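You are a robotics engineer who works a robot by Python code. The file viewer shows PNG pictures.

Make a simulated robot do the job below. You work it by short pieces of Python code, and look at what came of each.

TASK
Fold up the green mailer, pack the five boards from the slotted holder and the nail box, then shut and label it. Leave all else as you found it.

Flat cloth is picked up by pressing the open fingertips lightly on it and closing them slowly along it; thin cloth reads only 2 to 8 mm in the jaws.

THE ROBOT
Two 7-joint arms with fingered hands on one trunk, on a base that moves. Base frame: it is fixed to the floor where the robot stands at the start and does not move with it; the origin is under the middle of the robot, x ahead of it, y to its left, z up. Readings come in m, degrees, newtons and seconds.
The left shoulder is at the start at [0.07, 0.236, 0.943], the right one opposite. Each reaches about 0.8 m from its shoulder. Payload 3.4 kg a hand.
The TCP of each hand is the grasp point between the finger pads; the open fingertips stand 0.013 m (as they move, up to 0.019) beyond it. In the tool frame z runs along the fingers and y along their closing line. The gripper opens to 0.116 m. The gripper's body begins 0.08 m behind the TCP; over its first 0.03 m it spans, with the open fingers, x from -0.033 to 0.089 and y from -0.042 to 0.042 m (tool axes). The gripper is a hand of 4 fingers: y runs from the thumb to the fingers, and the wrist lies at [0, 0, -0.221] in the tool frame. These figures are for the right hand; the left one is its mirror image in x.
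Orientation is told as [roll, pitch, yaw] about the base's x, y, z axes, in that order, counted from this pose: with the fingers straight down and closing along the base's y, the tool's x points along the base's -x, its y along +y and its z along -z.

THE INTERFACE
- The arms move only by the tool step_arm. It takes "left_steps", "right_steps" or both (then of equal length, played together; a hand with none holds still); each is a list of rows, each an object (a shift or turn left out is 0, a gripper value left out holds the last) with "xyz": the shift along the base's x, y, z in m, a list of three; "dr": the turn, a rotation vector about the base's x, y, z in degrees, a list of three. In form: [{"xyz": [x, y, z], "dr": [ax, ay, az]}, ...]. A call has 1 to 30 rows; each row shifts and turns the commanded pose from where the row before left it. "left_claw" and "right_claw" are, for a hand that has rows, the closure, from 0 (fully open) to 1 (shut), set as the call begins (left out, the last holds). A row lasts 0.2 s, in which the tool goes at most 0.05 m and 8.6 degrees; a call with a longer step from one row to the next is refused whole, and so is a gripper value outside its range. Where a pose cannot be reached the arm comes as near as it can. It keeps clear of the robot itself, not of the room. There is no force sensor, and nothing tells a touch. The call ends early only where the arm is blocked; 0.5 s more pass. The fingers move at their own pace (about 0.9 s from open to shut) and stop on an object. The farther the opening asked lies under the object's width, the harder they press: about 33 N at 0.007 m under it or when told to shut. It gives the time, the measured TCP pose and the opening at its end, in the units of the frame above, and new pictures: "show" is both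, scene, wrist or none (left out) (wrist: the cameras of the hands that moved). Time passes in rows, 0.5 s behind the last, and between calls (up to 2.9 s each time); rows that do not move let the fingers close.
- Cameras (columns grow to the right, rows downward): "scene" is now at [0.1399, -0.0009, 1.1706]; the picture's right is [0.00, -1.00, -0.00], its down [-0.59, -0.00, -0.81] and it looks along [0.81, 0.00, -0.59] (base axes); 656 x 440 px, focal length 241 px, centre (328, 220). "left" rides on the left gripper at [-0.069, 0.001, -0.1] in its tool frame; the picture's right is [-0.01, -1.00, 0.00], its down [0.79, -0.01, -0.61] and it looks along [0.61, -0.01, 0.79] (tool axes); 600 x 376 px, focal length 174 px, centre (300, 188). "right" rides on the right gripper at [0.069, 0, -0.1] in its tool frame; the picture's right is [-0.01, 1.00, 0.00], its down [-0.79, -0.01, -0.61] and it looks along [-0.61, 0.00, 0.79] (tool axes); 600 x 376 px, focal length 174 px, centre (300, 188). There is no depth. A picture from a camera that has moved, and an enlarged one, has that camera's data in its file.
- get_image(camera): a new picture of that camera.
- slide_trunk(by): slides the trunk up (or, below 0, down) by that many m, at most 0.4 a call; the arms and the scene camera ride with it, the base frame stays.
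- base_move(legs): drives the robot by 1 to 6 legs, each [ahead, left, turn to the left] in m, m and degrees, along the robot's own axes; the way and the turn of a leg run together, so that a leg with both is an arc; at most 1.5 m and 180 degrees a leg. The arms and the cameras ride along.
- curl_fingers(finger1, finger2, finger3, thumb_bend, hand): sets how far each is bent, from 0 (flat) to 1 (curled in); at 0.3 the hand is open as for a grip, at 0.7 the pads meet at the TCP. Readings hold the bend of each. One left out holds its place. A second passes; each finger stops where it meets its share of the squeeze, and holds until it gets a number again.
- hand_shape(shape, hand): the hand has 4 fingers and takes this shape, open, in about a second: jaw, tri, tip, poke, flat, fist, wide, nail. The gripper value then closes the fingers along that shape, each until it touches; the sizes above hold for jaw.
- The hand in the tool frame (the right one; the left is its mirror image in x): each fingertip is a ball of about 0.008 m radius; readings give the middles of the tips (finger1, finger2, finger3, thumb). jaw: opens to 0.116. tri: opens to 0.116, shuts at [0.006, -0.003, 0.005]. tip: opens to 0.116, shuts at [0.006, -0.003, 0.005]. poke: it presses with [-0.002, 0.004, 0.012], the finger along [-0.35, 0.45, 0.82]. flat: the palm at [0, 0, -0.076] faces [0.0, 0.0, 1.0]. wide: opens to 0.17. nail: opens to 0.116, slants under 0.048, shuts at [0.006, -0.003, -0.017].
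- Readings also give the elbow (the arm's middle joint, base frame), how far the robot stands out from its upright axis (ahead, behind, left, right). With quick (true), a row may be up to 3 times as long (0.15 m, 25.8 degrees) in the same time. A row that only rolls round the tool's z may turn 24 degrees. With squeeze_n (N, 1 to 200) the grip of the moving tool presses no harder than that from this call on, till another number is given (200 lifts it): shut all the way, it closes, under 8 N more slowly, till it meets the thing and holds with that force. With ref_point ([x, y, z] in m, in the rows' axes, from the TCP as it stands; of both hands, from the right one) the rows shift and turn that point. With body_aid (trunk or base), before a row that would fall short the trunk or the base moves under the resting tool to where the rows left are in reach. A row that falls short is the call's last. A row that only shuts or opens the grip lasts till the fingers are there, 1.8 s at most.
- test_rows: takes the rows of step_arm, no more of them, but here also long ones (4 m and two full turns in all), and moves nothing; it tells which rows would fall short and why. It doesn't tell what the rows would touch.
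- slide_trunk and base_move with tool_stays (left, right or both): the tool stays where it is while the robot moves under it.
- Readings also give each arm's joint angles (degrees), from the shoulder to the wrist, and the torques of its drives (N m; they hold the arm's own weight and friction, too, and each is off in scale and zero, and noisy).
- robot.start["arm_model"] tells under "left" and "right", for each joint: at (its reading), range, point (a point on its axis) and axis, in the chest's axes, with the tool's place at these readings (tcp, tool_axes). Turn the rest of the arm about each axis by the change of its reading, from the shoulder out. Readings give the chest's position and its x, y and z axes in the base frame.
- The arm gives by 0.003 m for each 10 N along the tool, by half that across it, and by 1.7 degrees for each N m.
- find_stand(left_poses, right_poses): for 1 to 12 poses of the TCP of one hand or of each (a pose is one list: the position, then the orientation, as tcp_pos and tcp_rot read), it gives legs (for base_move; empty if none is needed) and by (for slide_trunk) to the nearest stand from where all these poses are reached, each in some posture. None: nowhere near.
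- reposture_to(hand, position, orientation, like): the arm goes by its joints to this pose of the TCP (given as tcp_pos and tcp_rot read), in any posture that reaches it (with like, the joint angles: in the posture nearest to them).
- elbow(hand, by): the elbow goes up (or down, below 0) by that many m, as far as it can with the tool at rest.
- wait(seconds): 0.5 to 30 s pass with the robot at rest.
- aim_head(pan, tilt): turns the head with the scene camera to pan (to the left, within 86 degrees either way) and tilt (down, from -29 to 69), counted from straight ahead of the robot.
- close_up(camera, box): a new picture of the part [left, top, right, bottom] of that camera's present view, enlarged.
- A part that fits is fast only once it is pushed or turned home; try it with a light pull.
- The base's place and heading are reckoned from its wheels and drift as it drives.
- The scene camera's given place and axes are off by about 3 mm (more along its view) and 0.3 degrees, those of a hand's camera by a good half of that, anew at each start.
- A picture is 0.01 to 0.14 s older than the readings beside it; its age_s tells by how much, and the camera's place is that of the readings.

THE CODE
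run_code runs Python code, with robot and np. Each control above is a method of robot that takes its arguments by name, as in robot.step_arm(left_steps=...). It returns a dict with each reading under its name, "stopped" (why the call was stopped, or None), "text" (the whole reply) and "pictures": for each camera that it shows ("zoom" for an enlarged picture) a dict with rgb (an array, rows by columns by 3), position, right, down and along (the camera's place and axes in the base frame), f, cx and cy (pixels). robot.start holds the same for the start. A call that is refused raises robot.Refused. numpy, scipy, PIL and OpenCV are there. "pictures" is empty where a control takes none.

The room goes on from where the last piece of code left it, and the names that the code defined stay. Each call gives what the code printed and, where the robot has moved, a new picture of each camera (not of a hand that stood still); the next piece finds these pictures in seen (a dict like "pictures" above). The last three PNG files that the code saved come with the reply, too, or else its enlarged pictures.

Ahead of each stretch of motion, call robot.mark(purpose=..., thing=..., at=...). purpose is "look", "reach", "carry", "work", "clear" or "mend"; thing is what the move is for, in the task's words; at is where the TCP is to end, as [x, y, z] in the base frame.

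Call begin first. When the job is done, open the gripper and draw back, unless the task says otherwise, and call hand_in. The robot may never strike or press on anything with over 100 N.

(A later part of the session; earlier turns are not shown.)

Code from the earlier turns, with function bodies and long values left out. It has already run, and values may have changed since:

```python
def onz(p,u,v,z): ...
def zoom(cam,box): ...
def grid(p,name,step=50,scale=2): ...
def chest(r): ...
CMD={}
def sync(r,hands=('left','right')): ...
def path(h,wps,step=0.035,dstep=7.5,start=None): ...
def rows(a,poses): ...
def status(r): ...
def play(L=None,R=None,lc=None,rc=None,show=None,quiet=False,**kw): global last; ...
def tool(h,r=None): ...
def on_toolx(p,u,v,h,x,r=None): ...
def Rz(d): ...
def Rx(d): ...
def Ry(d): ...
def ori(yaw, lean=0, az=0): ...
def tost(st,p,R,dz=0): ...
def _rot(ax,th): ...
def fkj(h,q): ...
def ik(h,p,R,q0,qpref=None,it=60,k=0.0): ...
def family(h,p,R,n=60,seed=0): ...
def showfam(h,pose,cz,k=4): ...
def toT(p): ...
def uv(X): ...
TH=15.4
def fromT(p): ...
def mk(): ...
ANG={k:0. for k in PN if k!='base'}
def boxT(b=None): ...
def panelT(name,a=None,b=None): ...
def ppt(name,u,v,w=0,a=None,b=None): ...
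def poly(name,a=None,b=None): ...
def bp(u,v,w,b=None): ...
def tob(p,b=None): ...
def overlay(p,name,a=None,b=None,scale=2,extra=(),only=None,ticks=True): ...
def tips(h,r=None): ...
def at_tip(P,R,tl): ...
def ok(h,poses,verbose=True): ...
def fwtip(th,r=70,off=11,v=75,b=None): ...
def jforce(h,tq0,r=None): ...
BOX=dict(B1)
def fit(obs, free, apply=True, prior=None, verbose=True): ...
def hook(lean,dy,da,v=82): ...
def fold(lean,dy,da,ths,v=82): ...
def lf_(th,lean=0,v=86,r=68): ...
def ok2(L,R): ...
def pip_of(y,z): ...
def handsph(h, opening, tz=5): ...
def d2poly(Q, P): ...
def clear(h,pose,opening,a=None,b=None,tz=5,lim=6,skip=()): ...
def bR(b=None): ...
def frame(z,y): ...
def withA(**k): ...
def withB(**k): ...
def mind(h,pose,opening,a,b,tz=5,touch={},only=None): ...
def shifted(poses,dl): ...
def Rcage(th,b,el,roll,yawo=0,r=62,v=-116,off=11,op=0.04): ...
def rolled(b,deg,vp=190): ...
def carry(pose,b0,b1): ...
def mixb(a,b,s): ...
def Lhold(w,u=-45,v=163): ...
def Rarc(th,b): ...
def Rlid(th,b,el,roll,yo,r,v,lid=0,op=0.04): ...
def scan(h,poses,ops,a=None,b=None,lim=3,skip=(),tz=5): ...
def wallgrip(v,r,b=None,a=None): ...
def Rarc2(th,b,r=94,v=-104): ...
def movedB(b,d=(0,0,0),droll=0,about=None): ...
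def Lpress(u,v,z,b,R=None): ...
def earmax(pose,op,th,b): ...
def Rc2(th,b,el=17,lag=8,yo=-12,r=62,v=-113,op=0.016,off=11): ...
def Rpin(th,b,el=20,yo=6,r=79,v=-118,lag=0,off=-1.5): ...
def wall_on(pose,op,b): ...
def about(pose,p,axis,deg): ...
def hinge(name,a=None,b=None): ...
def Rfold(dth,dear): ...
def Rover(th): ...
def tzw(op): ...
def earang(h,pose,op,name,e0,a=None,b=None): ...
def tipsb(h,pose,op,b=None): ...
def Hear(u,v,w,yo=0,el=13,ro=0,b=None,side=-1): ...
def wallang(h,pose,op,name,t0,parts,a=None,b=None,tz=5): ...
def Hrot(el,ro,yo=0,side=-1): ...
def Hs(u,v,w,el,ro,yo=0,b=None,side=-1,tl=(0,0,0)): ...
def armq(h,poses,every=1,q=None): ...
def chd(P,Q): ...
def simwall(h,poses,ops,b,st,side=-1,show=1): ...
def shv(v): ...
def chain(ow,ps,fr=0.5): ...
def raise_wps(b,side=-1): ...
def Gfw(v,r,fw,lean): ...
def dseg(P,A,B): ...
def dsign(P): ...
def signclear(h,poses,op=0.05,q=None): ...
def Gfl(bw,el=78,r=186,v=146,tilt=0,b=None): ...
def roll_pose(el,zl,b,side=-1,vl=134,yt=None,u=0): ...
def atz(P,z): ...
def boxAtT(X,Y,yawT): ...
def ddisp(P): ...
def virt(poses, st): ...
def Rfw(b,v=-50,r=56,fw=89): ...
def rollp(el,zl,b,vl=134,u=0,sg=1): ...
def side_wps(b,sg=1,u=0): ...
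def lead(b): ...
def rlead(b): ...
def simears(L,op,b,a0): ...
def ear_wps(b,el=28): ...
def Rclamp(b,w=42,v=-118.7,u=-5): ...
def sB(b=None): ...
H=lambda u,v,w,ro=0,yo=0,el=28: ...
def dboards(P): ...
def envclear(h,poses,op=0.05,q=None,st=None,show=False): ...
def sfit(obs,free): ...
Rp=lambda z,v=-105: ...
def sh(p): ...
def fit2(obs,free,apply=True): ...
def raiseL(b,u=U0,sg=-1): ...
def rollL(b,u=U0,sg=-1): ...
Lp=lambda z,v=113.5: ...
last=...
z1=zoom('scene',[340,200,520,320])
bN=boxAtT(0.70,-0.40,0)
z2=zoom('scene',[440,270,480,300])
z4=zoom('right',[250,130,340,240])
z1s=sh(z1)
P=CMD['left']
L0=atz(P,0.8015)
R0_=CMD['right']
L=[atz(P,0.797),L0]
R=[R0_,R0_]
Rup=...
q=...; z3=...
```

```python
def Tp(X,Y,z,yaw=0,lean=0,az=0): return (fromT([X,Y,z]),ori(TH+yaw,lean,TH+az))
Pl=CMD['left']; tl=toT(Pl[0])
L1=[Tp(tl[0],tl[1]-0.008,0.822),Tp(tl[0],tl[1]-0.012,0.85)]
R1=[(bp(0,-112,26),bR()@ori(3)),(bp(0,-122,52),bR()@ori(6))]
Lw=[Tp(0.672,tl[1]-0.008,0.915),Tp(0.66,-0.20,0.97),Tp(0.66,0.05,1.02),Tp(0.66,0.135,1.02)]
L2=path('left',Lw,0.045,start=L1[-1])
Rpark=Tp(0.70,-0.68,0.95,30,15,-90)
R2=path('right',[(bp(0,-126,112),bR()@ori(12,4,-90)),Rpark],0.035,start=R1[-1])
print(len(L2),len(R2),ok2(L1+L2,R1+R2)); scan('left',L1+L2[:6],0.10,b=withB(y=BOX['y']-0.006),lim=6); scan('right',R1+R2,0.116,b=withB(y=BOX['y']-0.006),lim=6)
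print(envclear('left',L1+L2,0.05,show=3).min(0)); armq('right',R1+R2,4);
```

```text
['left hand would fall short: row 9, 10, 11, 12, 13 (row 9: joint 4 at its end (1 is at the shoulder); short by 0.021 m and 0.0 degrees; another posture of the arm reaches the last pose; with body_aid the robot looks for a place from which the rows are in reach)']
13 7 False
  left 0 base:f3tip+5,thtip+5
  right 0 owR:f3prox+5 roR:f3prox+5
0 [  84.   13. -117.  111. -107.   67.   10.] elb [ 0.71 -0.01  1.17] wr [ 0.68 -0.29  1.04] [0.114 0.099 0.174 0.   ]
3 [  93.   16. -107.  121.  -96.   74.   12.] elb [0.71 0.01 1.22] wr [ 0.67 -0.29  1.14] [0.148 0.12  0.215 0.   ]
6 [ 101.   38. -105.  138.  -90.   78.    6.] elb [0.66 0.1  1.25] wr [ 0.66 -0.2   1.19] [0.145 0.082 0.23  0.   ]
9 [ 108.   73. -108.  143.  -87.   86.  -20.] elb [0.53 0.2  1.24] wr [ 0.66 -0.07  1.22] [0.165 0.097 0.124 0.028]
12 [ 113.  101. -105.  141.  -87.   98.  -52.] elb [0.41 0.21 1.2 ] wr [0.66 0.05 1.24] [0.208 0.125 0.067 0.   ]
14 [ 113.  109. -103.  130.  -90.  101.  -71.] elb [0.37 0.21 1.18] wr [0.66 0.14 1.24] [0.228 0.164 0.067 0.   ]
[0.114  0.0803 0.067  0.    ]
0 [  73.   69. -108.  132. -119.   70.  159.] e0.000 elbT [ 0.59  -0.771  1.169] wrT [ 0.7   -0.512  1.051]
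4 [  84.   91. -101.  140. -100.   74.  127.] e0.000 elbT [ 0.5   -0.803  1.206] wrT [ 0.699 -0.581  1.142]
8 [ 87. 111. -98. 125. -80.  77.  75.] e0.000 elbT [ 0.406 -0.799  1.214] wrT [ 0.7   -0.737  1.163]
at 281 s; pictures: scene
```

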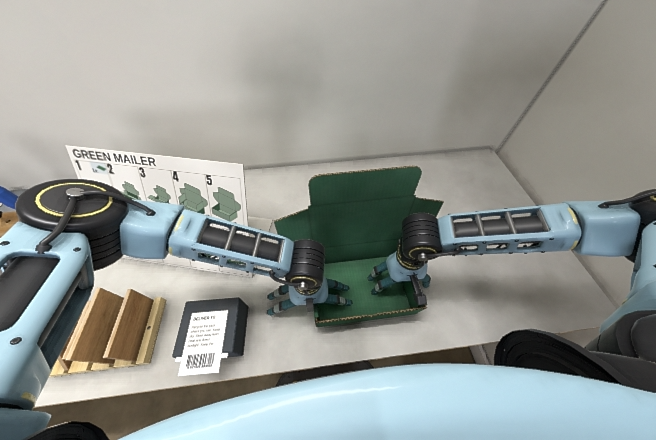

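```python
def Hlay(u,v,w,el,b=None,tl=(0,0,0)): return Hs(u,v,w,el,90,0,b or BOX,1,tl=tl)   # camera to the front; tool -y is the lower side
print(np.round(Hlay(0,0,0,90)[1]-ori(TH+180),3))
trip=[Tp(0.66,0.135,1.02,180),Tp(0.66,0.135,0.92,180),Tp(0.66,0.135,1.03,180),Tp(0.67,-0.1,1.03,180,10,90),Hlay(3,0,200,65),Hlay(3,-45,95,58),Hlay(3,15,30,58),Hlay(3,25,30,64),Hlay(3,60,130,70),Tp(0.66,-0.1,1.0,180),Tp(0.66,0.267,1.0,180),Tp(0.66,0.267,0.885,180),Tp(0.66,0.267,1.05,180)]
for st in [(0.29,-0.17,0,0),(0.26,-0.17,0,0),(0.29,-0.12,0,0),(0.26,-0.10,0,0),(0.29,-0.17,0,-0.05),(0.29,-0.17,0,0.06)]:
    lead_=[Tp(0.672,-0.29,0.92,30),Tp(0.70,-0.22,0.97,90)]
    rp=virt([Rpark],st)
    print(st,ok2(lead_+virt([Tp(0.64,0.05,1.02,135)]+trip,st),R1+R2[:3]+rp))
    envclear('right',[Rpark],0.1,st=st,show=1)
envclear('left',path('left',trip,0.1,20,start=trip[0]),0.03,st=(0.29,-0.17,0,0),q=[90,70,-100,120,-100,85,120],show=2);
```

```text
[[ 0.  0.  0.]
 [ 0.  0. -0.]
 [-0.  0.  0.]]
(0.29, -0.17, 0, 0) True
0 [ 88.  86. -97.  80. -73.  83.  52.] elb [ 0.4  -0.68  1.21] wr [ 0.7  -0.74  1.16] [0.476 0.494 0.693 0.   ]
(0.26, -0.17, 0, 0) True
0 [ 88.  79. -97.  72. -73.  84.  50.] elb [ 0.41 -0.67  1.21] wr [ 0.7  -0.74  1.16] [0.476 0.494 0.693 0.   ]
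['left hand would fall short: row 9, 10 (row 9: joint 2 at its end (1 is at the shoulder); short by 0.099 m and 6.0 degrees; another posture of the arm reaches the last pose; with body_aid the robot looks for a place from which the rows are in reach)']
(0.29, -0.12, 0, 0) False
0 [ 88.  83. -97.  66. -72.  86.  41.] elb [ 0.42 -0.62  1.21] wr [ 0.7  -0.74  1.16] [0.476 0.494 0.693 0.   ]
['left hand would fall short: row 8, 9, 10, 11, 12 (row 8: joint 2 at its end (1 is at the shoulder); short by 0.034 m and 2.0 degrees; another posture of the arm reaches the last pose; with body_aid the robot looks for a place from which the rows are in reach)']
(0.26, -0.1, 0, 0) False
0 [ 87.  72. -98.  48. -70.  88.  34.] elb [ 0.44 -0.59  1.21] wr [ 0.7  -0.74  1.16] [0.476 0.494 0.659 0.   ]
(0.29, -0.17, 0, -0.05) True
0 [ 92.  87. -92.  81. -75.  91.  54.] elb [ 0.4  -0.68  1.17] wr [ 0.7  -0.74  1.16] [0.476 0.494 0.693 0.   ]
["left hand would fall short: row 9 (row 9: the arm would meet the robot's body; short by 0.005 m and 0.0 degrees; another posture of the arm reaches the last pose; with body_aid the robot looks for a place from which the rows are in reach)"]
(0.29, -0.17, 0, 0.06) False
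0 [  83.   83. -102.   76.  -71.   73.   48.] elb [ 0.42 -0.67  1.26] wr [ 0.7  -0.74  1.16] [0.476 0.494 0.693 0.   ]
0 [ 98.  81. -93. 127. -86.  93. 136.] elb [0.43 0.33 1.22] wr [0.66 0.14 1.24] [0.23  0.17  0.067 0.   ]
2 [ 93.  81. -97. 127. -92.  87. 136.] elb [0.43 0.33 1.21] wr [0.66 0.14 1.2 ] [0.209 0.141 0.022 0.   ]
4 [ 98.  69. -92. 128. -82.  90. 148.] elb [0.48 0.31 1.23] wr [0.66 0.07 1.25] [0.214 0.14  0.076 0.   ]
6 [ 97.  42. -91. 120. -82.  81. 168.] elb [0.58 0.23 1.24] wr [ 0.67 -0.06  1.25] [0.172 0.128 0.165 0.   ]
8 [101.  16. -99. 101. -78.  65. 171.] elb [0.62 0.11 1.26] wr [ 0.69 -0.18  1.23] [0.156 0.151 0.245 0.009]
10 [ 96. -12. -99.  69. -75.  58. 167.] elb [ 0.62 -0.02  1.24] wr [ 0.7  -0.31  1.2 ] [0.213 0.244 0.239 0.   ]
12 [  80.  -20. -106.   54.  -79.   44.  160.] elb [ 0.6  -0.05  1.17] wr [ 0.7  -0.33  1.09] [0.177 0.184 0.186 0.   ]
14 [  79.  -11. -113.   64.  -83.   42.  162.] elb [ 0.61 -0.01  1.15] wr [ 0.7  -0.28  1.03] [0.14  0.137 0.157 0.   ]
16 [  94.   -4. -108.   78.  -78.   54.  169.] elb [0.63 0.02 1.22] wr [ 0.7  -0.26  1.14] [0.156 0.162 0.216 0.   ]
18 [ 116.   16. -118.  108.  -69.   58.  171.] elb [0.61 0.12 1.32] wr [ 0.67 -0.15  1.2 ] [0.136 0.083 0.21  0.   ]
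20 [ 128.   46. -129.  127.  -74.   68.  159.] elb [0.53 0.25 1.33] wr [ 0.66 -0.01  1.22] [0.186 0.102 0.077 0.   ]
22 [ 143.   85. -143.  124.  -87.   87.  128.] elb [0.4  0.34 1.23] wr [0.66 0.18 1.22] [0.231 0.188 0.047 0.   ]
24 [ 140.   97. -146.  113.  -97.   87.  109.] elb [0.36 0.34 1.19] wr [0.66 0.27 1.16] [ 0.225  0.24  -0.008  0.   ]
26 [ 135.   97. -137.  114.  -95.   90.  109.] elb [0.36 0.34 1.19] wr [0.66 0.27 1.19] [0.237 0.251 0.015 0.   ]
27 [ 141.   95. -129.  113.  -88.  103.  110.] elb [0.37 0.34 1.2 ] wr [0.66 0.27 1.27] [0.277 0.292 0.097 0.   ]
at 281 s; pictures: scene
```

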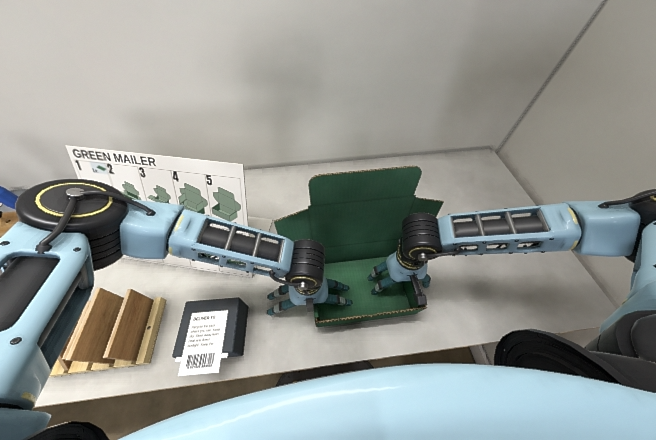

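```python
Rpark=Tp(0.76,-0.66,0.95,20,10,-120)
R2=path('right',[(bp(0,-126,112),bR()@ori(12,4,-90)),Tp(0.70,-0.60,0.94,18,8,-100),Rpark],0.035,start=R1[-1])
trip=[Tp(0.66,0.135,1.02,180),Tp(0.66,0.135,0.92,180),Tp(0.66,0.135,1.03,180),Tp(0.67,-0.1,1.03,172,10,90),Hlay(3,0,200,65),Hlay(3,-45,95,58),Hlay(3,15,30,58),Hlay(3,25,30,64),Hlay(3,60,130,70),Tp(0.66,-0.1,1.0,172),Tp(0.66,0.267,1.0,180),Tp(0.66,0.267,0.885,180),Tp(0.66,0.267,1.05,180)]
for st in [(0.25,-0.22,0,0),(0.25,-0.20,-8,0),(0.22,-0.22,0,0),(0.25,-0.20,0,-0.05)]:
    print(st,ok2(lead_+virt([Tp(0.64,0.05,1.02,135)]+trip,st),R1+R2[:3]+virt([Rpark],st)))
    envclear('right',[Rpark],0.1,st=st,show=1)
    envclear('left',trip,0.03,st=st,q=[90,70,-100,120,-100,85,120],show=1);
scan('right',R2,0.116,b=withB(y=BOX['y']-0.006),lim=15)
```

```text
(0.25, -0.22, 0, 0) True
0 [ 88.  70. -96.  77. -81.  76.  76.] elb [ 0.44 -0.7   1.21] wr [ 0.74 -0.69  1.17] [0.435 0.474 0.672 0.   ]
0 [ 97.  80. -93. 114. -87.  93. 124.] elb [0.39 0.28 1.22] wr [0.66 0.14 1.24] [0.23  0.17  0.067 0.   ]
1 [  88.   79. -101.  113.  -95.   78.  125.] elb [0.4  0.28 1.21] wr [0.66 0.14 1.14] [ 0.183  0.113 -0.009  0.   ]
2 [ 99.  80. -93. 114. -86.  95. 124.] elb [0.39 0.28 1.22] wr [0.66 0.14 1.25] [0.235 0.178 0.077 0.   ]
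3 [ 96.  49. -91. 114. -80.  83. 148.] elb [0.52 0.2  1.24] wr [ 0.67 -0.06  1.25] [0.174 0.128 0.164 0.   ]
4 [ 89.  -2. -90.  71. -84.  66. 162.] elb [ 0.59 -0.02  1.21] wr [ 0.7  -0.31  1.2 ] [0.214 0.244 0.212 0.   ]
5 [ 75. -10. -95.  58. -88.  51. 154.] elb [ 0.57 -0.06  1.14] wr [ 0.7  -0.33  1.09] [0.182 0.171 0.171 0.   ]
6 [ 69.   1. -98.  66. -90.  45. 150.] elb [ 0.57 -0.01  1.11] wr [ 0.7  -0.27  1.02] [0.134 0.114 0.119 0.   ]
7 [  72.   -1. -100.   65.  -91.   50.  154.] elb [ 0.58 -0.02  1.12] wr [ 0.7  -0.28  1.03] [0.143 0.128 0.133 0.   ]
8 [ 85.   6. -97.  79. -88.  63. 162.] elb [0.59 0.02 1.19] wr [ 0.7  -0.26  1.14] [0.156 0.162 0.179 0.   ]
9 [ 100.   42. -100.  114.  -84.   84.  154.] elb [0.54 0.18 1.25] wr [ 0.66 -0.1   1.22] [0.167 0.102 0.154 0.   ]
10 [ 104.   88. -103.   98.  -89.   91.  100.] elb [0.36 0.29 1.22] wr [0.66 0.27 1.22] [0.253 0.267 0.047 0.   ]
11 [  94.   84. -113.   94.  -91.   71.  100.] elb [0.37 0.29 1.21] wr [0.66 0.27 1.11] [ 0.199  0.223 -0.011  0.   ]
12 [ 109.   87. -100.   97.  -88.   99.  100.] elb [0.36 0.29 1.22] wr [0.66 0.27 1.27] [0.277 0.292 0.097 0.   ]
(0.25, -0.2, -8, 0) True
0 [ 87.  54. -94.  63. -80.  78.  70.] elb [ 0.44 -0.67  1.2 ] wr [ 0.74 -0.69  1.17] [0.435 0.474 0.672 0.   ]
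0 [ 98.  93. -93. 122. -88.  95. 127.] elb [0.4  0.3  1.21] wr [0.66 0.14 1.24] [0.23  0.17  0.067 0.   ]
1 [  89.   92. -103.  121.  -97.   78.  128.] elb [0.41 0.29 1.21] wr [0.66 0.14 1.14] [ 0.183  0.113 -0.009  0.   ]
2 [ 99.  93. -92. 122. -87.  97. 127.] elb [0.4  0.3  1.22] wr [0.66 0.14 1.25] [0.235 0.178 0.077 0.   ]
3 [ 98.  58. -92. 122. -81.  82. 153.] elb [0.55 0.22 1.24] wr [ 0.67 -0.06  1.25] [0.174 0.128 0.164 0.   ]
4 [ 90.   6. -91.  78. -85.  64. 169.] elb [ 0.62 -0.01  1.21] wr [ 0.7  -0.31  1.2 ] [0.208 0.244 0.212 0.   ]
5 [ 76.  -1. -96.  66. -91.  48. 163.] elb [ 0.61 -0.04  1.15] wr [ 0.7  -0.33  1.09] [0.173 0.173 0.167 0.   ]
6 [  71.    9. -100.   73.  -94.   42.  160.] elb [0.61 0.   1.12] wr [ 0.7  -0.27  1.02] [0.131 0.115 0.12  0.   ]
7 [  73.    7. -102.   73.  -95.   47.  163.] elb [ 0.61 -0.    1.13] wr [ 0.7  -0.28  1.03] [0.139 0.128 0.133 0.   ]
8 [ 86.  14. -98.  86. -89.  61. 169.] elb [0.62 0.03 1.19] wr [ 0.7  -0.26  1.14] [0.156 0.162 0.182 0.   ]
9 [ 102.   50. -101.  121.  -85.   84.  160.] elb [0.57 0.19 1.25] wr [ 0.66 -0.1   1.22] [0.167 0.102 0.154 0.   ]
10 [ 106.  103. -102.  106.  -93.   95.  102.] elb [0.36 0.3  1.2 ] wr [0.66 0.27 1.22] [0.253 0.267 0.047 0.   ]
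11 [  99.  100. -117.  102.  -96.   73.  102.] elb [0.37 0.3  1.2 ] wr [0.66 0.27 1.11] [ 0.199  0.223 -0.011  0.   ]
12 [110. 101. -97. 105. -91. 103. 102.] elb [0.36 0.3  1.2 ] wr [0.66 0.27 1.27] [0.277 0.292 0.097 0.   ]
(0.22, -0.22, 0, 0) True
0 [ 87.  63. -95.  67. -80.  77.  72.] elb [ 0.44 -0.69  1.21] wr [ 0.74 -0.69  1.17] [0.435 0.474 0.672 0.   ]
0 [ 97.  74. -93. 107. -87.  93. 122.] elb [0.39 0.27 1.22] wr [0.66 0.14 1.24] [0.23  0.17  0.067 0.   ]
1 [  87.   73. -100.  105.  -94.   78.  123.] elb [0.39 0.27 1.2 ] wr [0.66 0.14 1.14] [ 0.183  0.113 -0.009  0.   ]
2 [ 98.  74. -93. 106. -86.  94. 122.] elb [0.39 0.27 1.23] wr [0.66 0.14 1.25] [0.235 0.178 0.077 0.   ]
3 [ 96.  45. -91. 107. -80.  83. 143.] elb [0.5  0.19 1.24] wr [ 0.67 -0.06  1.25] [0.174 0.128 0.164 0.   ]
4 [ 88.  -6. -89.  61. -82.  67. 155.] elb [ 0.56 -0.04  1.21] wr [ 0.7  -0.31  1.2 ] [0.214 0.244 0.218 0.   ]
5 [ 74. -15. -92.  45. -84.  53. 144.] elb [ 0.54 -0.08  1.14] wr [ 0.7  -0.33  1.09] [0.188 0.173 0.188 0.   ]
6 [ 68.  -3. -95.  55. -86.  48. 141.] elb [ 0.54 -0.03  1.11] wr [ 0.7  -0.27  1.02] [0.135 0.115 0.132 0.   ]
7 [ 70.  -5. -97.  54. -88.  52. 145.] elb [ 0.54 -0.03  1.12] wr [ 0.7  -0.28  1.03] [0.144 0.128 0.145 0.   ]
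8 [ 84.   3. -95.  70. -85.  64. 155.] elb [0.56 0.   1.18] wr [ 0.7  -0.26  1.14] [0.156 0.162 0.181 0.   ]
9 [ 99.  39. -99. 107. -84.  85. 149.] elb [0.52 0.17 1.25] wr [ 0.66 -0.1   1.22] [0.167 0.102 0.154 0.   ]
10 [ 102.   82. -102.   90.  -88.   90.   99.] elb [0.36 0.28 1.22] wr [0.66 0.27 1.22] [0.253 0.267 0.047 0.   ]
11 [  91.   78. -110.   86.  -89.   71.   98.] elb [0.37 0.28 1.21] wr [0.66 0.27 1.11] [ 0.199  0.223 -0.011  0.   ]
12 [107.  81. -99.  89. -87.  97.  98.] elb [0.36 0.28 1.23] wr [0.66 0.27 1.27] [0.277 0.292 0.097 0.   ]
(0.25, -0.2, 0, -0.05) True
0 [ 92.  71. -93.  74. -81.  84.  73.] elb [ 0.44 -0.68  1.17] wr [ 0.74 -0.69  1.17] [0.435 0.474 0.672 0.   ]
0 [102.  76. -90. 114. -82. 100. 128.] elb [0.41 0.3  1.18] wr [0.66 0.14 1.24] [0.23  0.17  0.067 0.   ]
1 [ 93.  78. -97. 116. -91.  86. 128.] elb [0.4  0.3  1.16] wr [0.66 0.14 1.14] [ 0.183  0.113 -0.009  0.   ]
2 [103.  76. -89. 113. -81. 102. 128.] elb [0.41 0.3  1.19] wr [0.66 0.14 1.25] [0.235 0.178 0.077 0.   ]
3 [101.  44. -87. 111. -75.  87. 150.] elb [0.53 0.21 1.21] wr [ 0.67 -0.06  1.25] [0.174 0.128 0.164 0.   ]
4 [ 94.  -7. -88.  65. -79.  70. 161.] elb [ 0.58 -0.03  1.19] wr [ 0.7  -0.31  1.2 ] [0.213 0.225 0.192 0.   ]
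5 [ 81. -13. -93.  56. -84.  54. 155.] elb [ 0.57 -0.05  1.12] wr [ 0.7  -0.33  1.09] [0.179 0.157 0.15  0.   ]
6 [ 75.  -1. -98.  68. -88.  48. 155.] elb [0.58 0.   1.09] wr [ 0.7  -0.27  1.02] [0.133 0.105 0.095 0.   ]
7 [ 78.  -3. -99.  66. -88.  53. 157.] elb [ 0.58 -0.01  1.1 ] wr [ 0.7  -0.28  1.03] [0.141 0.118 0.11  0.   ]
8 [ 90.   2. -95.  76. -83.  67. 163.] elb [0.59 0.02 1.16] wr [ 0.7  -0.26  1.14] [0.156 0.162 0.157 0.   ]
9 [105.  38. -96. 112. -78.  89. 155.] elb [0.54 0.18 1.22] wr [ 0.66 -0.1   1.22] [0.167 0.102 0.154 0.   ]
10 [108.  87. -99. 100. -87.  99. 103.] elb [0.36 0.31 1.17] wr [0.66 0.27 1.22] [0.253 0.267 0.047 0.   ]
11 [  98.   86. -108.  100.  -91.   80.  103.] elb [0.36 0.31 1.16] wr [0.66 0.27 1.11] [ 0.199  0.223 -0.011  0.   ]
12 [112.  84. -95.  97. -86. 107. 103.] elb [0.37 0.31 1.18] wr [0.66 0.27 1.27] [0.277 0.292 0.097 0.   ]
at 281 s; pictures: scene
```

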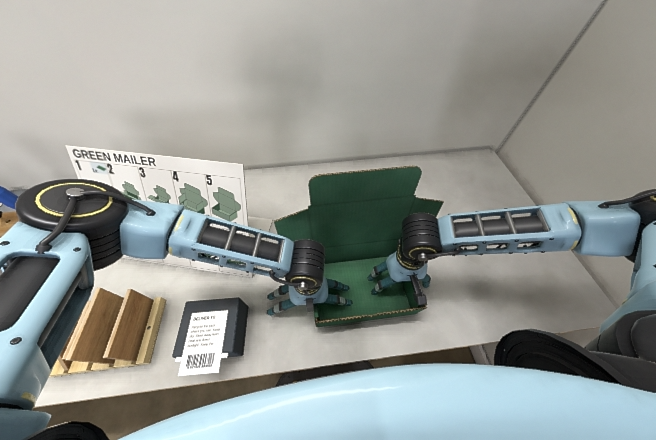

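```python
def shelfclear(st,pose,q):
    c=np.r_[fromT([st[0],st[1],0])[:2],chest(last)[0][2]+st[3]]; C=Rz(TH+st[2])
    q,e,pts=ik('right',C.T@(pose[0]-c),C.T@pose[1],q); E=toT(c+C@pts[3]); Sx=toT(c+C@pts[1]); W=toT(pose[0]-pose[1][:,2]*0.221)
    P=np.vstack([np.linspace(Sx,E,12),np.linspace(E,W,12)]); rr=np.r_[np.linspace(0.07,0.06,11),0.075,np.linspace(0.075,0.055,12)]
    d=np.hypot(np.maximum(P[:,0]-0.324,0),np.maximum(P[:,1]+0.658,0))-rr
    return q,np.round(E,3),round(d.min(),3),round(e,3)
st0=(*toT([*last['robot x, y, heading'][:2],0])[:2],2.9,0); print(st0)
for Rp_ in [Tp(0.76,-0.66,0.95,20,10,-120),Tp(0.82,-0.68,0.95,20,20,180),Tp(0.80,-0.66,0.95,20,25,180)]:
    q=np.array(last['right_joint angles'],float)
    R2=path('right',[(bp(0,-126,112),bR()@ori(12,4,-90)),Tp(0.71,-0.63,0.94,18,8,-110),Rp_],0.035,start=R1[-1])
    for P_ in R1+R2: q,E,d,e=shelfclear(st0,P_,q)
    print(ok('right',R1+R2),np.round(q),E,d); scan('right',R2,0.116,b=withB(y=BOX['y']-0.006),lim=15)
    for s in (0.33,0.66,1):
        st=tuple(np.array(st0)+(np.array((0.255,-0.21,0,0))-st0)*s); q,E,d,e=shelfclear(st,Rp_,q); print('   ',np.round(q),E,d,e)
```

```text
(np.float64(0.3823382970700594), np.float64(-0.2978255808246951), 2.9, 0)
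True [ 88.  99. -97. 123. -89.  74.  96.] [ 0.46  -0.804  1.212] 0.061
    [ 88.  91. -97. 110. -86.  74.  90.] [ 0.45  -0.774  1.211] 0.047 0.0
    [ 89.  82. -97.  95. -83.  75.  83.] [ 0.442 -0.739  1.21 ] 0.03 0.0
    [ 88.  71. -96.  77. -80.  77.  74.] [ 0.439 -0.694  1.208] 0.027 0.0
True [  87.   97.  -98.  123. -107.   63.  103.] [ 0.471 -0.804  1.211] 0.072
  right 8 flR:f2tip+7,f2mid+6
    [  87.   89.  -98.  110. -102.   62.   96.] [ 0.459 -0.773  1.21 ] 0.051 0.0
    [ 88.  80. -97.  96. -98.  61.  89.] [ 0.449 -0.737  1.208] 0.034 0.0
    [ 87.  70. -97.  78. -92.  61.  79.] [ 0.443 -0.692  1.206] 0.031 0.0
True [  86.  102. -100.  133. -115.   59.  110.] [ 0.444 -0.804  1.212] 0.045
  right 8 flR:f2tip+8,f2mid+10
  right 9 flR:f2tip+1,f2mid-1,f2prox+12
    [  87.   95.  -99.  121. -110.   58.  103.] [ 0.431 -0.776  1.21 ] 0.032 0.0
    [  87.   87.  -99.  107. -104.   56.   96.] [ 0.419 -0.744  1.209] 0.015 0.0
    [ 87.  77. -98.  92. -98.  55.  87.] [ 0.41  -0.706  1.207] 0.005 0.0
at 281 s; pictures: scene
```

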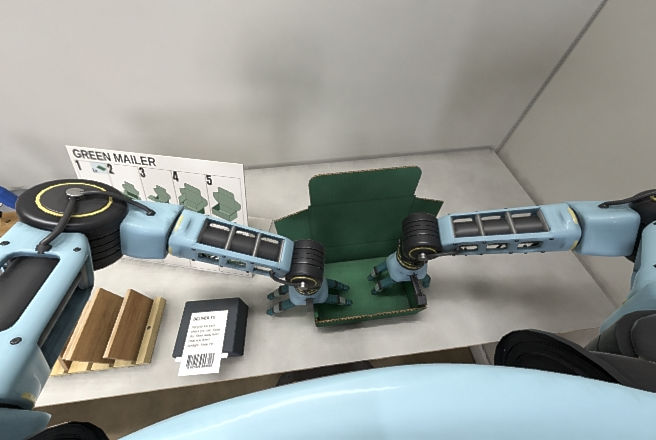

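```python
Rpark=Tp(0.76,-0.665,0.95,20,10,-120)
R2=path('right',[(bp(0,-126,112),bR()@ori(12,4,-90)),Tp(0.71,-0.63,0.94,18,8,-110),Rpark],0.035,start=R1[-1])
L2=path('left',[Tp(0.675,tl[1]-0.010,0.915,14),Tp(0.69,-0.25,0.97,50),Tp(0.72,-0.16,1.03,95)],0.04,8.2,start=L1[-1])
print(len(L2),envclear('left',L2,0.06).min(0)); good=scan('left',L2,0.116,b=withB(y=BOX['y']-0.006),lim=6)
print(ok2(L1+L2,R1+R2))
```

```text
13 [0.1024 0.1059 0.1982 0.    ]
True
at 281 s; pictures: scene
```

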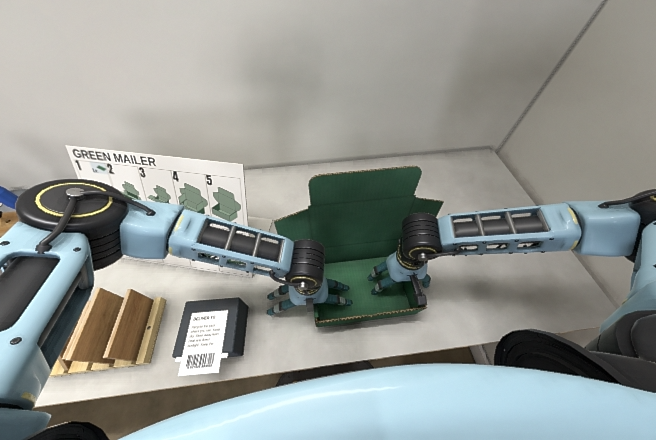

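```python
robot.mark(purpose='clear',thing='green mailer',at=[float(x) for x in L2[-1][0]])
r=play(L=L1,R=R1,quiet=True)
last=robot.hand_shape(shape='jaw',hand='left')
r=play(L=L2,R=R2,lc=1-0.05/0.116,show='wrist'); plA=r['pictures']['left']
def leg_to(X,Y,hT):
    x,y,hd=last['robot x, y, heading']; d=Rz(-hd)@(fromT([X,Y,0])-[x,y,0]); return [float(d[0]),float(d[1]),float(TH+hT-hd)]
lg=leg_to(0.26,-0.205,0); print(lg)
robot.mark(purpose='reach',thing='boards in the slotted holder',at=[float(x) for x in Tp(0.66,0.135,1.02)[0]])
r=robot.base_move(legs=[lg],tool_stays='right'); last=r; sync(r); status(r); print(r['robot x, y, heading'],toT(r['right_elbow']),toT(r['left_tcp_pos']))
```

```text
t 286.8 stopped None
left [0.736  0.0366 1.0294] [-0.1, 0.0, 110.5] err mm [-0.6 -0.3 -0.6] deg 0.1 open 0.0496 elb [0.5714, 0.2982, 1.2621] q [104.7, 47.3, -96.8, 130.0, -80.0, 86.7, 84.1]
right [ 0.9119 -0.4389  0.9516] [6.5, -7.7, 35.3] err mm [2.6 0.4 1.6] deg 0.3 open 0.1154 elb [0.6555, -0.6541, 1.2079] q [89.8, 100.0, -98.2, 123.2, -88.9, 74.6, 95.0]
chest [0.4494, -0.1856, 1.2141]
[-0.11745390711497106, 0.09899110109200511, -2.9000000000000004]
t 290.6 stopped None
left [0.6086 0.0802 1.0283] [-0.1, -0.1, 107.3] err mm [0. 0. 0.] deg 0.0 open 0.0496 elb [0.46, 0.3505, 1.2626] q [104.7, 47.4, -96.8, 130.3, -80.1, 86.7, 84.2]
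right [ 0.9139 -0.4418  0.9505] [6.6, -7.4, 34.8] err mm [0. 0. 0.] deg 0.0 open 0.1154 elb [0.6078, -0.5519, 1.209] q [87.4, 73.0, -94.4, 77.4, -80.8, 77.7, 73.0]
chest [0.3104, -0.1266, 1.2135]
[0.3075, -0.1222, 15.1] [ 0.4394 -0.6935  1.209 ] [ 0.608  -0.0843  1.0283]
at 291 s; pictures: scene, right, left
```

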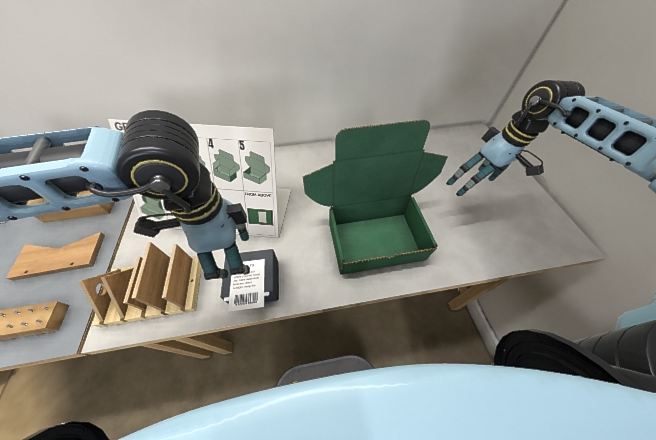

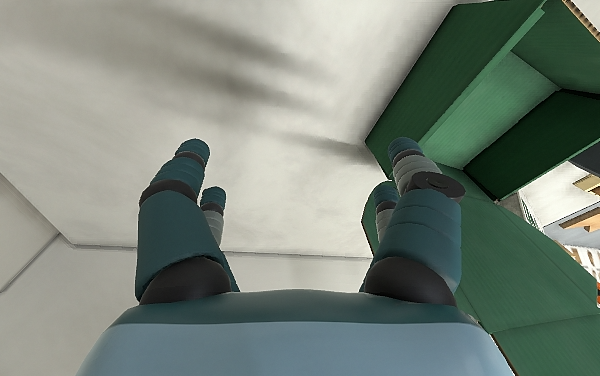

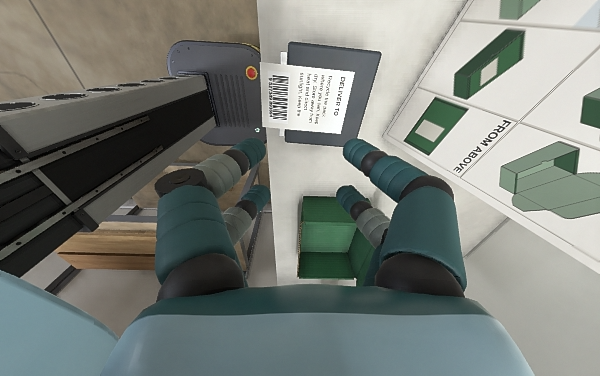

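```python
ps=robot.get_image(camera='scene')['pictures']['scene']
zb=zoom('scene',[70,235,210,330]); grid(zb,'zb.png')
z1=zoom('scene',[295,170,455,285]); overlay(sh(z1),'z1.png',only=['fw','bw','lid','flL','flR'])
zt=zoom('scene',[0,280,330,440]); grid(zt,'zt.png')
```

```text
at 291 s; pictures: zb.png, z1.png, zt.png
```

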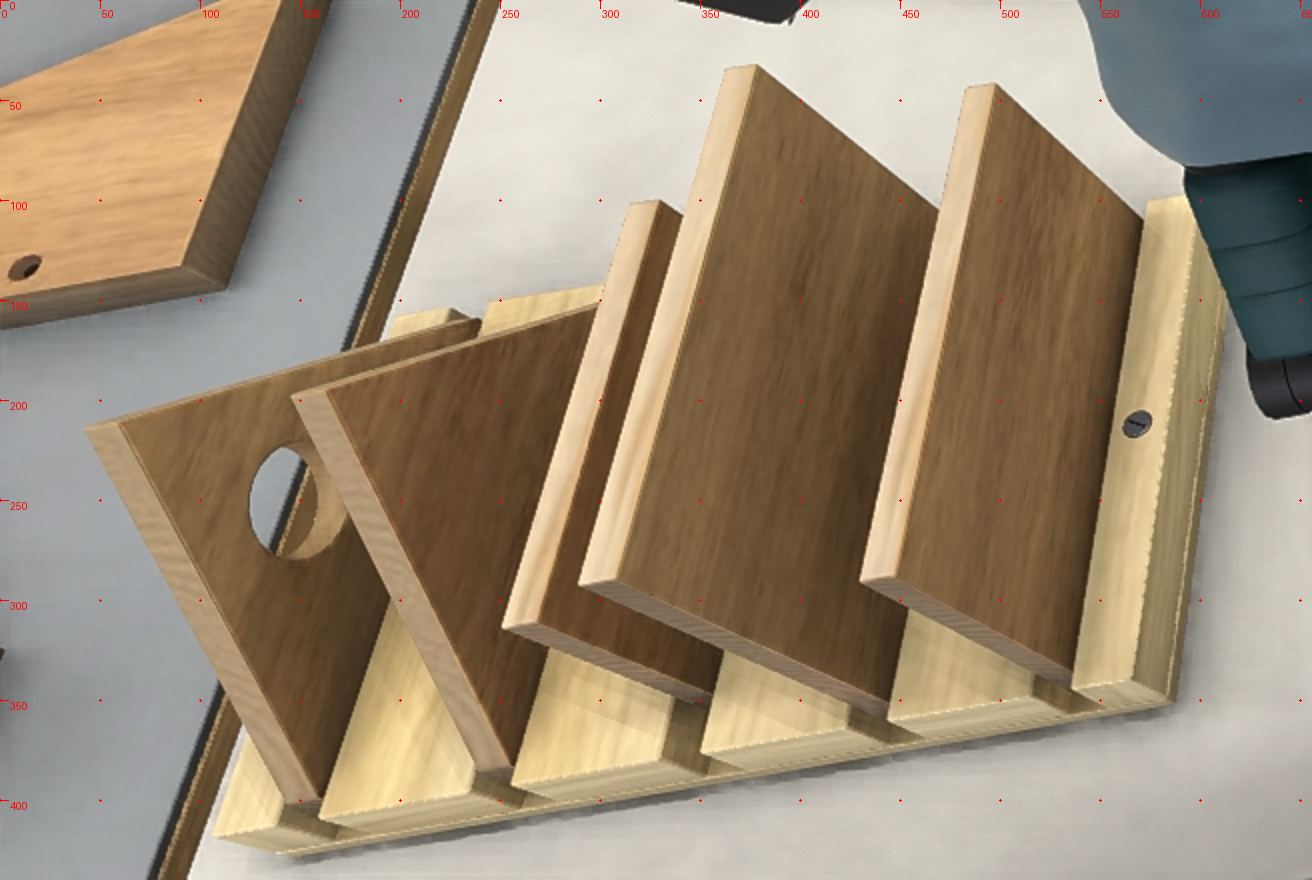

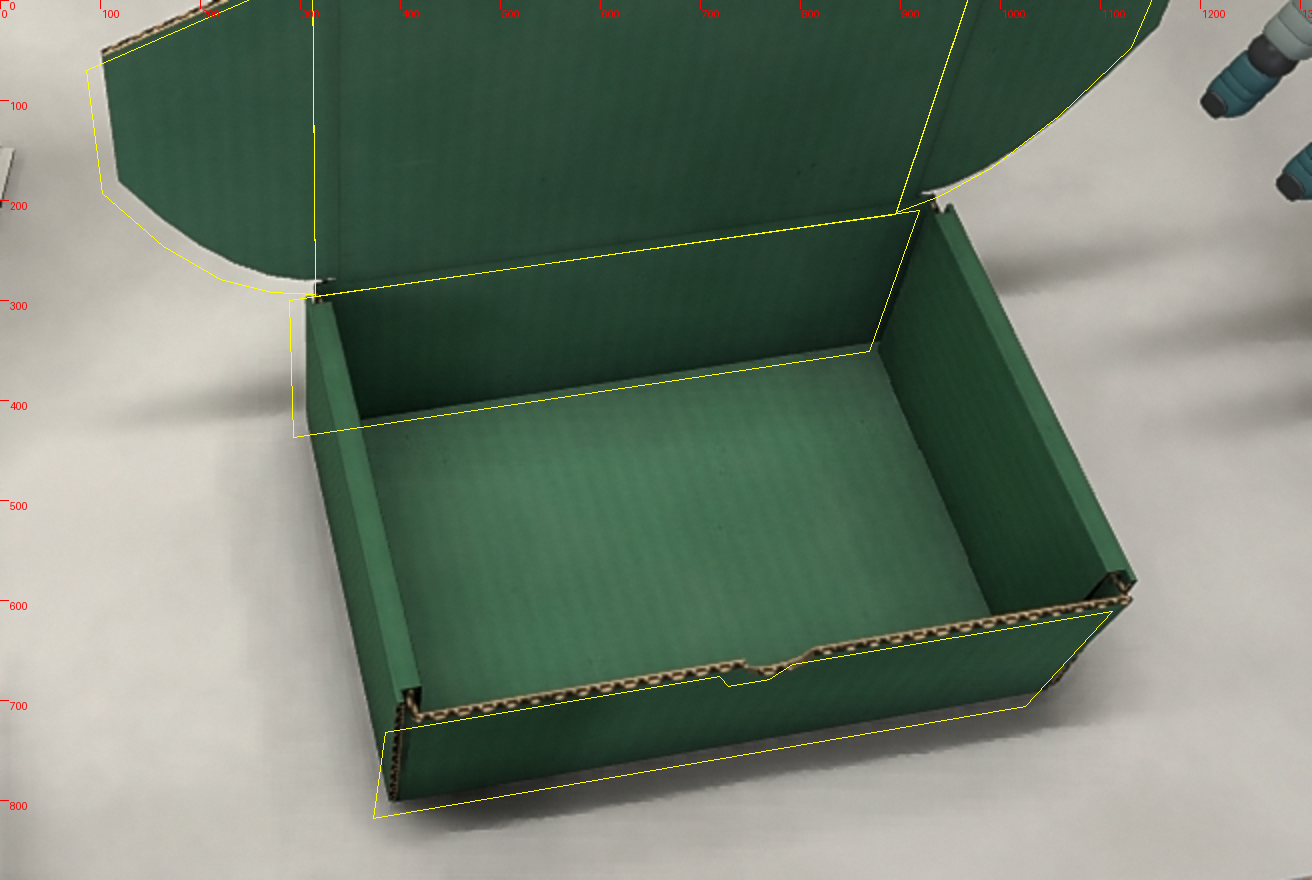

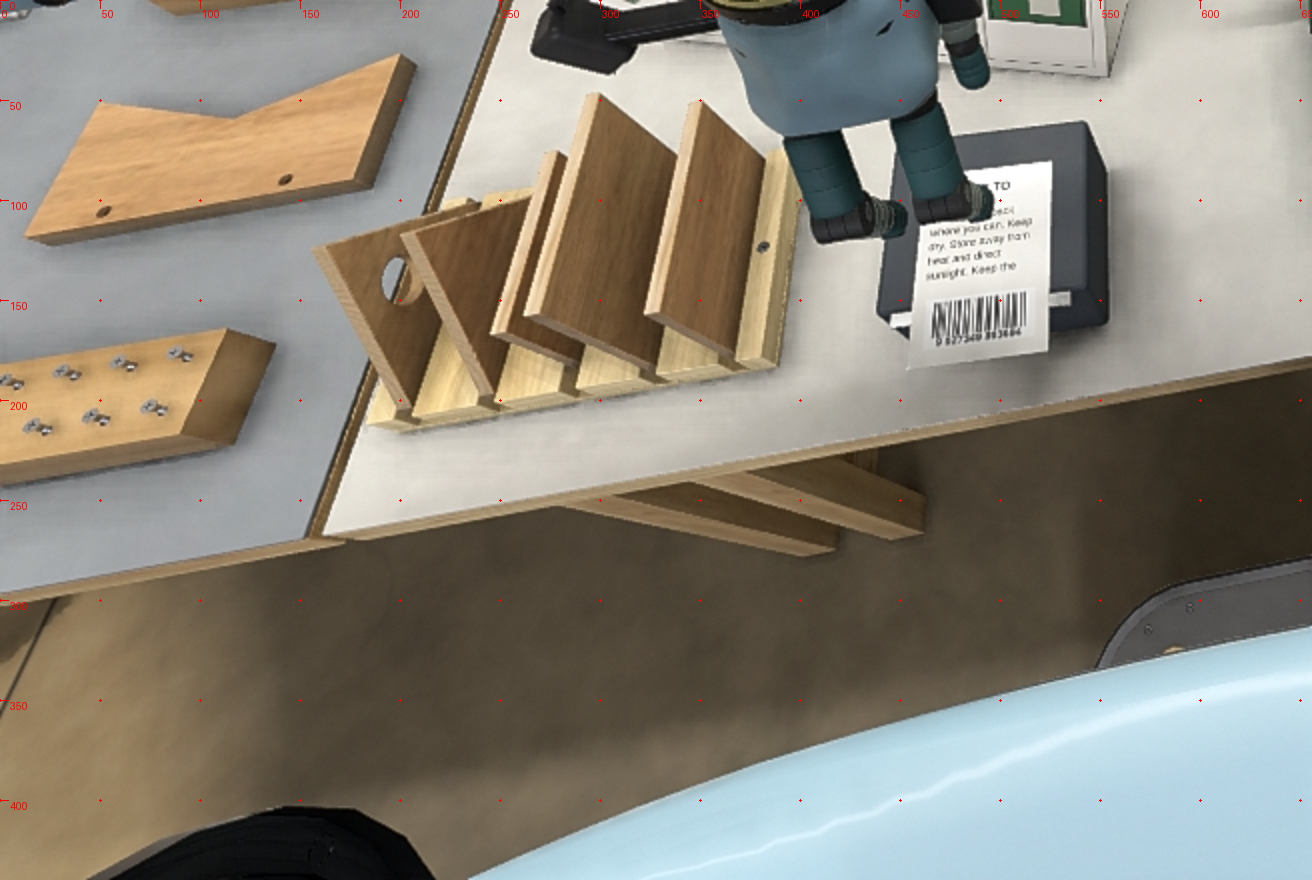

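```python
z1s=sh(z1)
fit2([(z1s,'fw',-161.5,119.5,418,717,-1.5),(z1s,'fw',-161.5,-119.5,1131,599,-1.5),(z1s,'fw',-161.5,12,745,662,-1.5),(z1s,'base',-80,123,391,800,-3),(z1s,'bw',162,-119.5,935,195,-1.5),(z1s,'bw',162,119.5,315,283,-1.5),(z1s,'base',79,-113,878,345),(z1s,'flL',282,181,102,51,-1.5),(z1s,'flL',229,181,118,180)],['x','y','yaw','fw','bw','lid'])
print(toT([BOX['x'],BOX['y'],0]))
for px in [(925,532),(893,540),(835,550),(800,556)]: print('leg',toT(onz(zt,px[0]/2,px[1]/2,0)))
print('base front',toT(onz(zt,1300/2,560/2,0.25)),toT(onz(zt,1097/2,668/2,0.25)))
L=path('left',[Tp(0.63,0.03,1.03,135),Tp(0.655,0.136,1.02,180)],0.04,8.2)
if ok('left',L):
    r=play(L=L,lc=1-0.035/0.116,show='both'); pl=r['pictures']['left']; grid(pl,'l.png')
```

```text
{'x': 0.7882, 'y': -0.2074, 'yaw': 15.5, 'fw': 87.0, 'bw': 85.9, 'lid': -0.9} res [1.6 1.3 0.1 2.5 0.4 1.3 2.6 3.4 3.5]
[ 0.7048 -0.4093  0.    ]
leg [0.6213 0.2426 0.    ]
leg [0.6192 0.283  0.    ]
leg [0.6207 0.356  0.    ]
leg [ 0.6217  0.3996 -0.    ]
base front [ 0.4839 -0.2302  0.25  ] [ 0.4271 -0.014   0.25  ]
t 293.5 stopped None
left [0.5946 0.306  1.0218] [0.1, 0.2, -164.6] err mm [-0.8  0.9  1.8] deg 0.2 open 0.0347 elb [0.3002, 0.3958, 1.223] q [102.8, 83.3, -97.9, 120.8, -86.3, 93.1, 127.6]
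right [ 0.9115 -0.4411  0.9519] [6.5, -7.4, 34.8] err mm [-2.4  0.7  1.4] deg 0.1 open 0.1154 elb [0.6078, -0.5519, 1.209] q [87.4, 73.0, -94.4, 77.4, -80.8, 77.6, 73.0]
chest [0.3108, -0.1264, 1.2137]
at 294 s; pictures: scene, left, l.png
```

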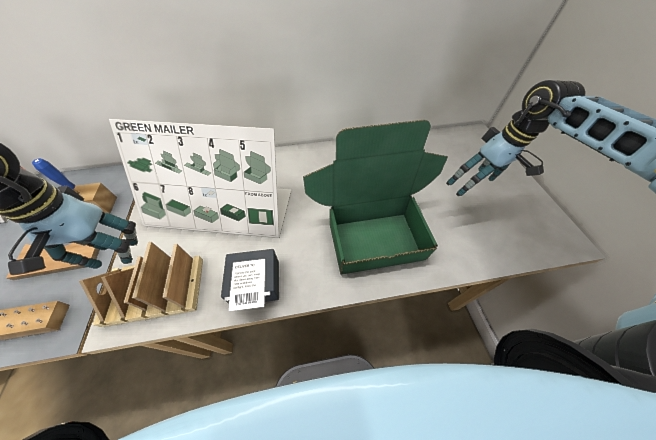

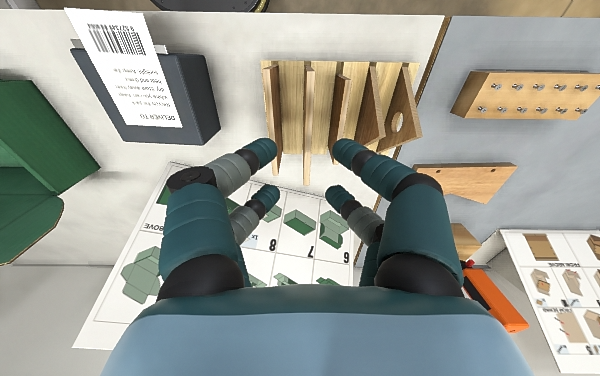

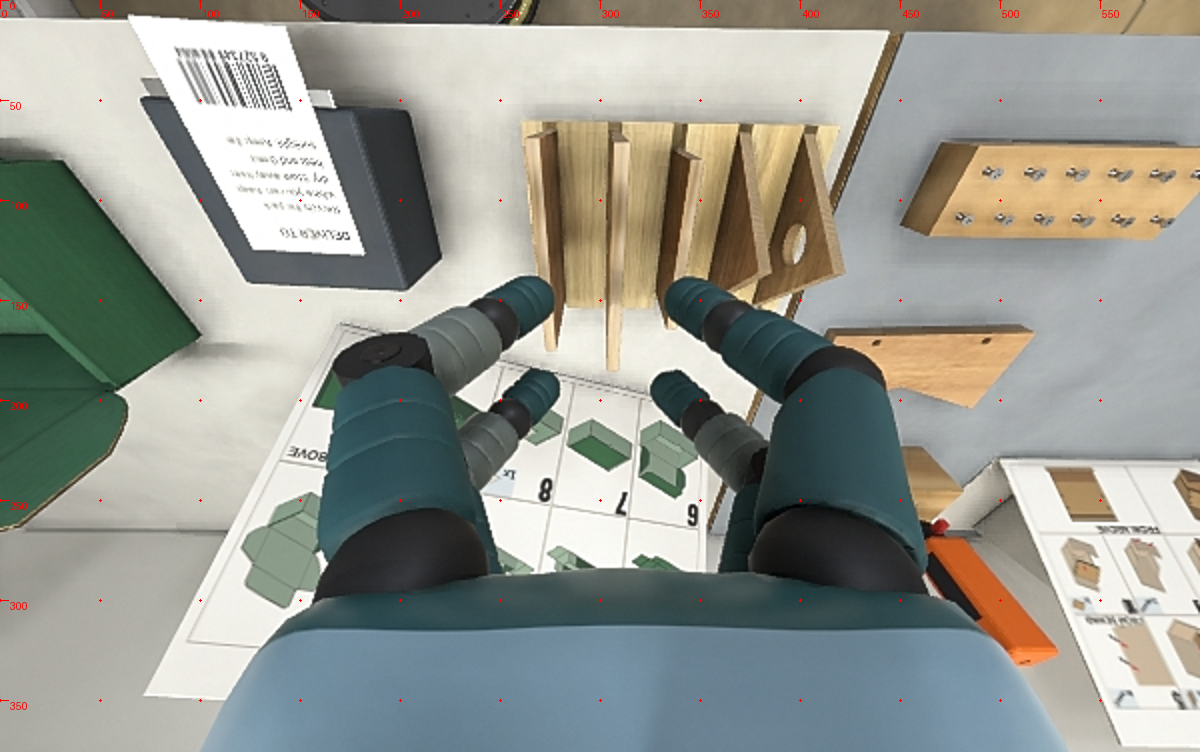

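```python
zl=zoom('left',[235,50,445,190]); grid(zl,'zl.png')
zs=zoom('left',[330,180,530,300]); grid(zs,'zs.png')
```

```text
at 294 s; pictures: zl.png, zs.png
```

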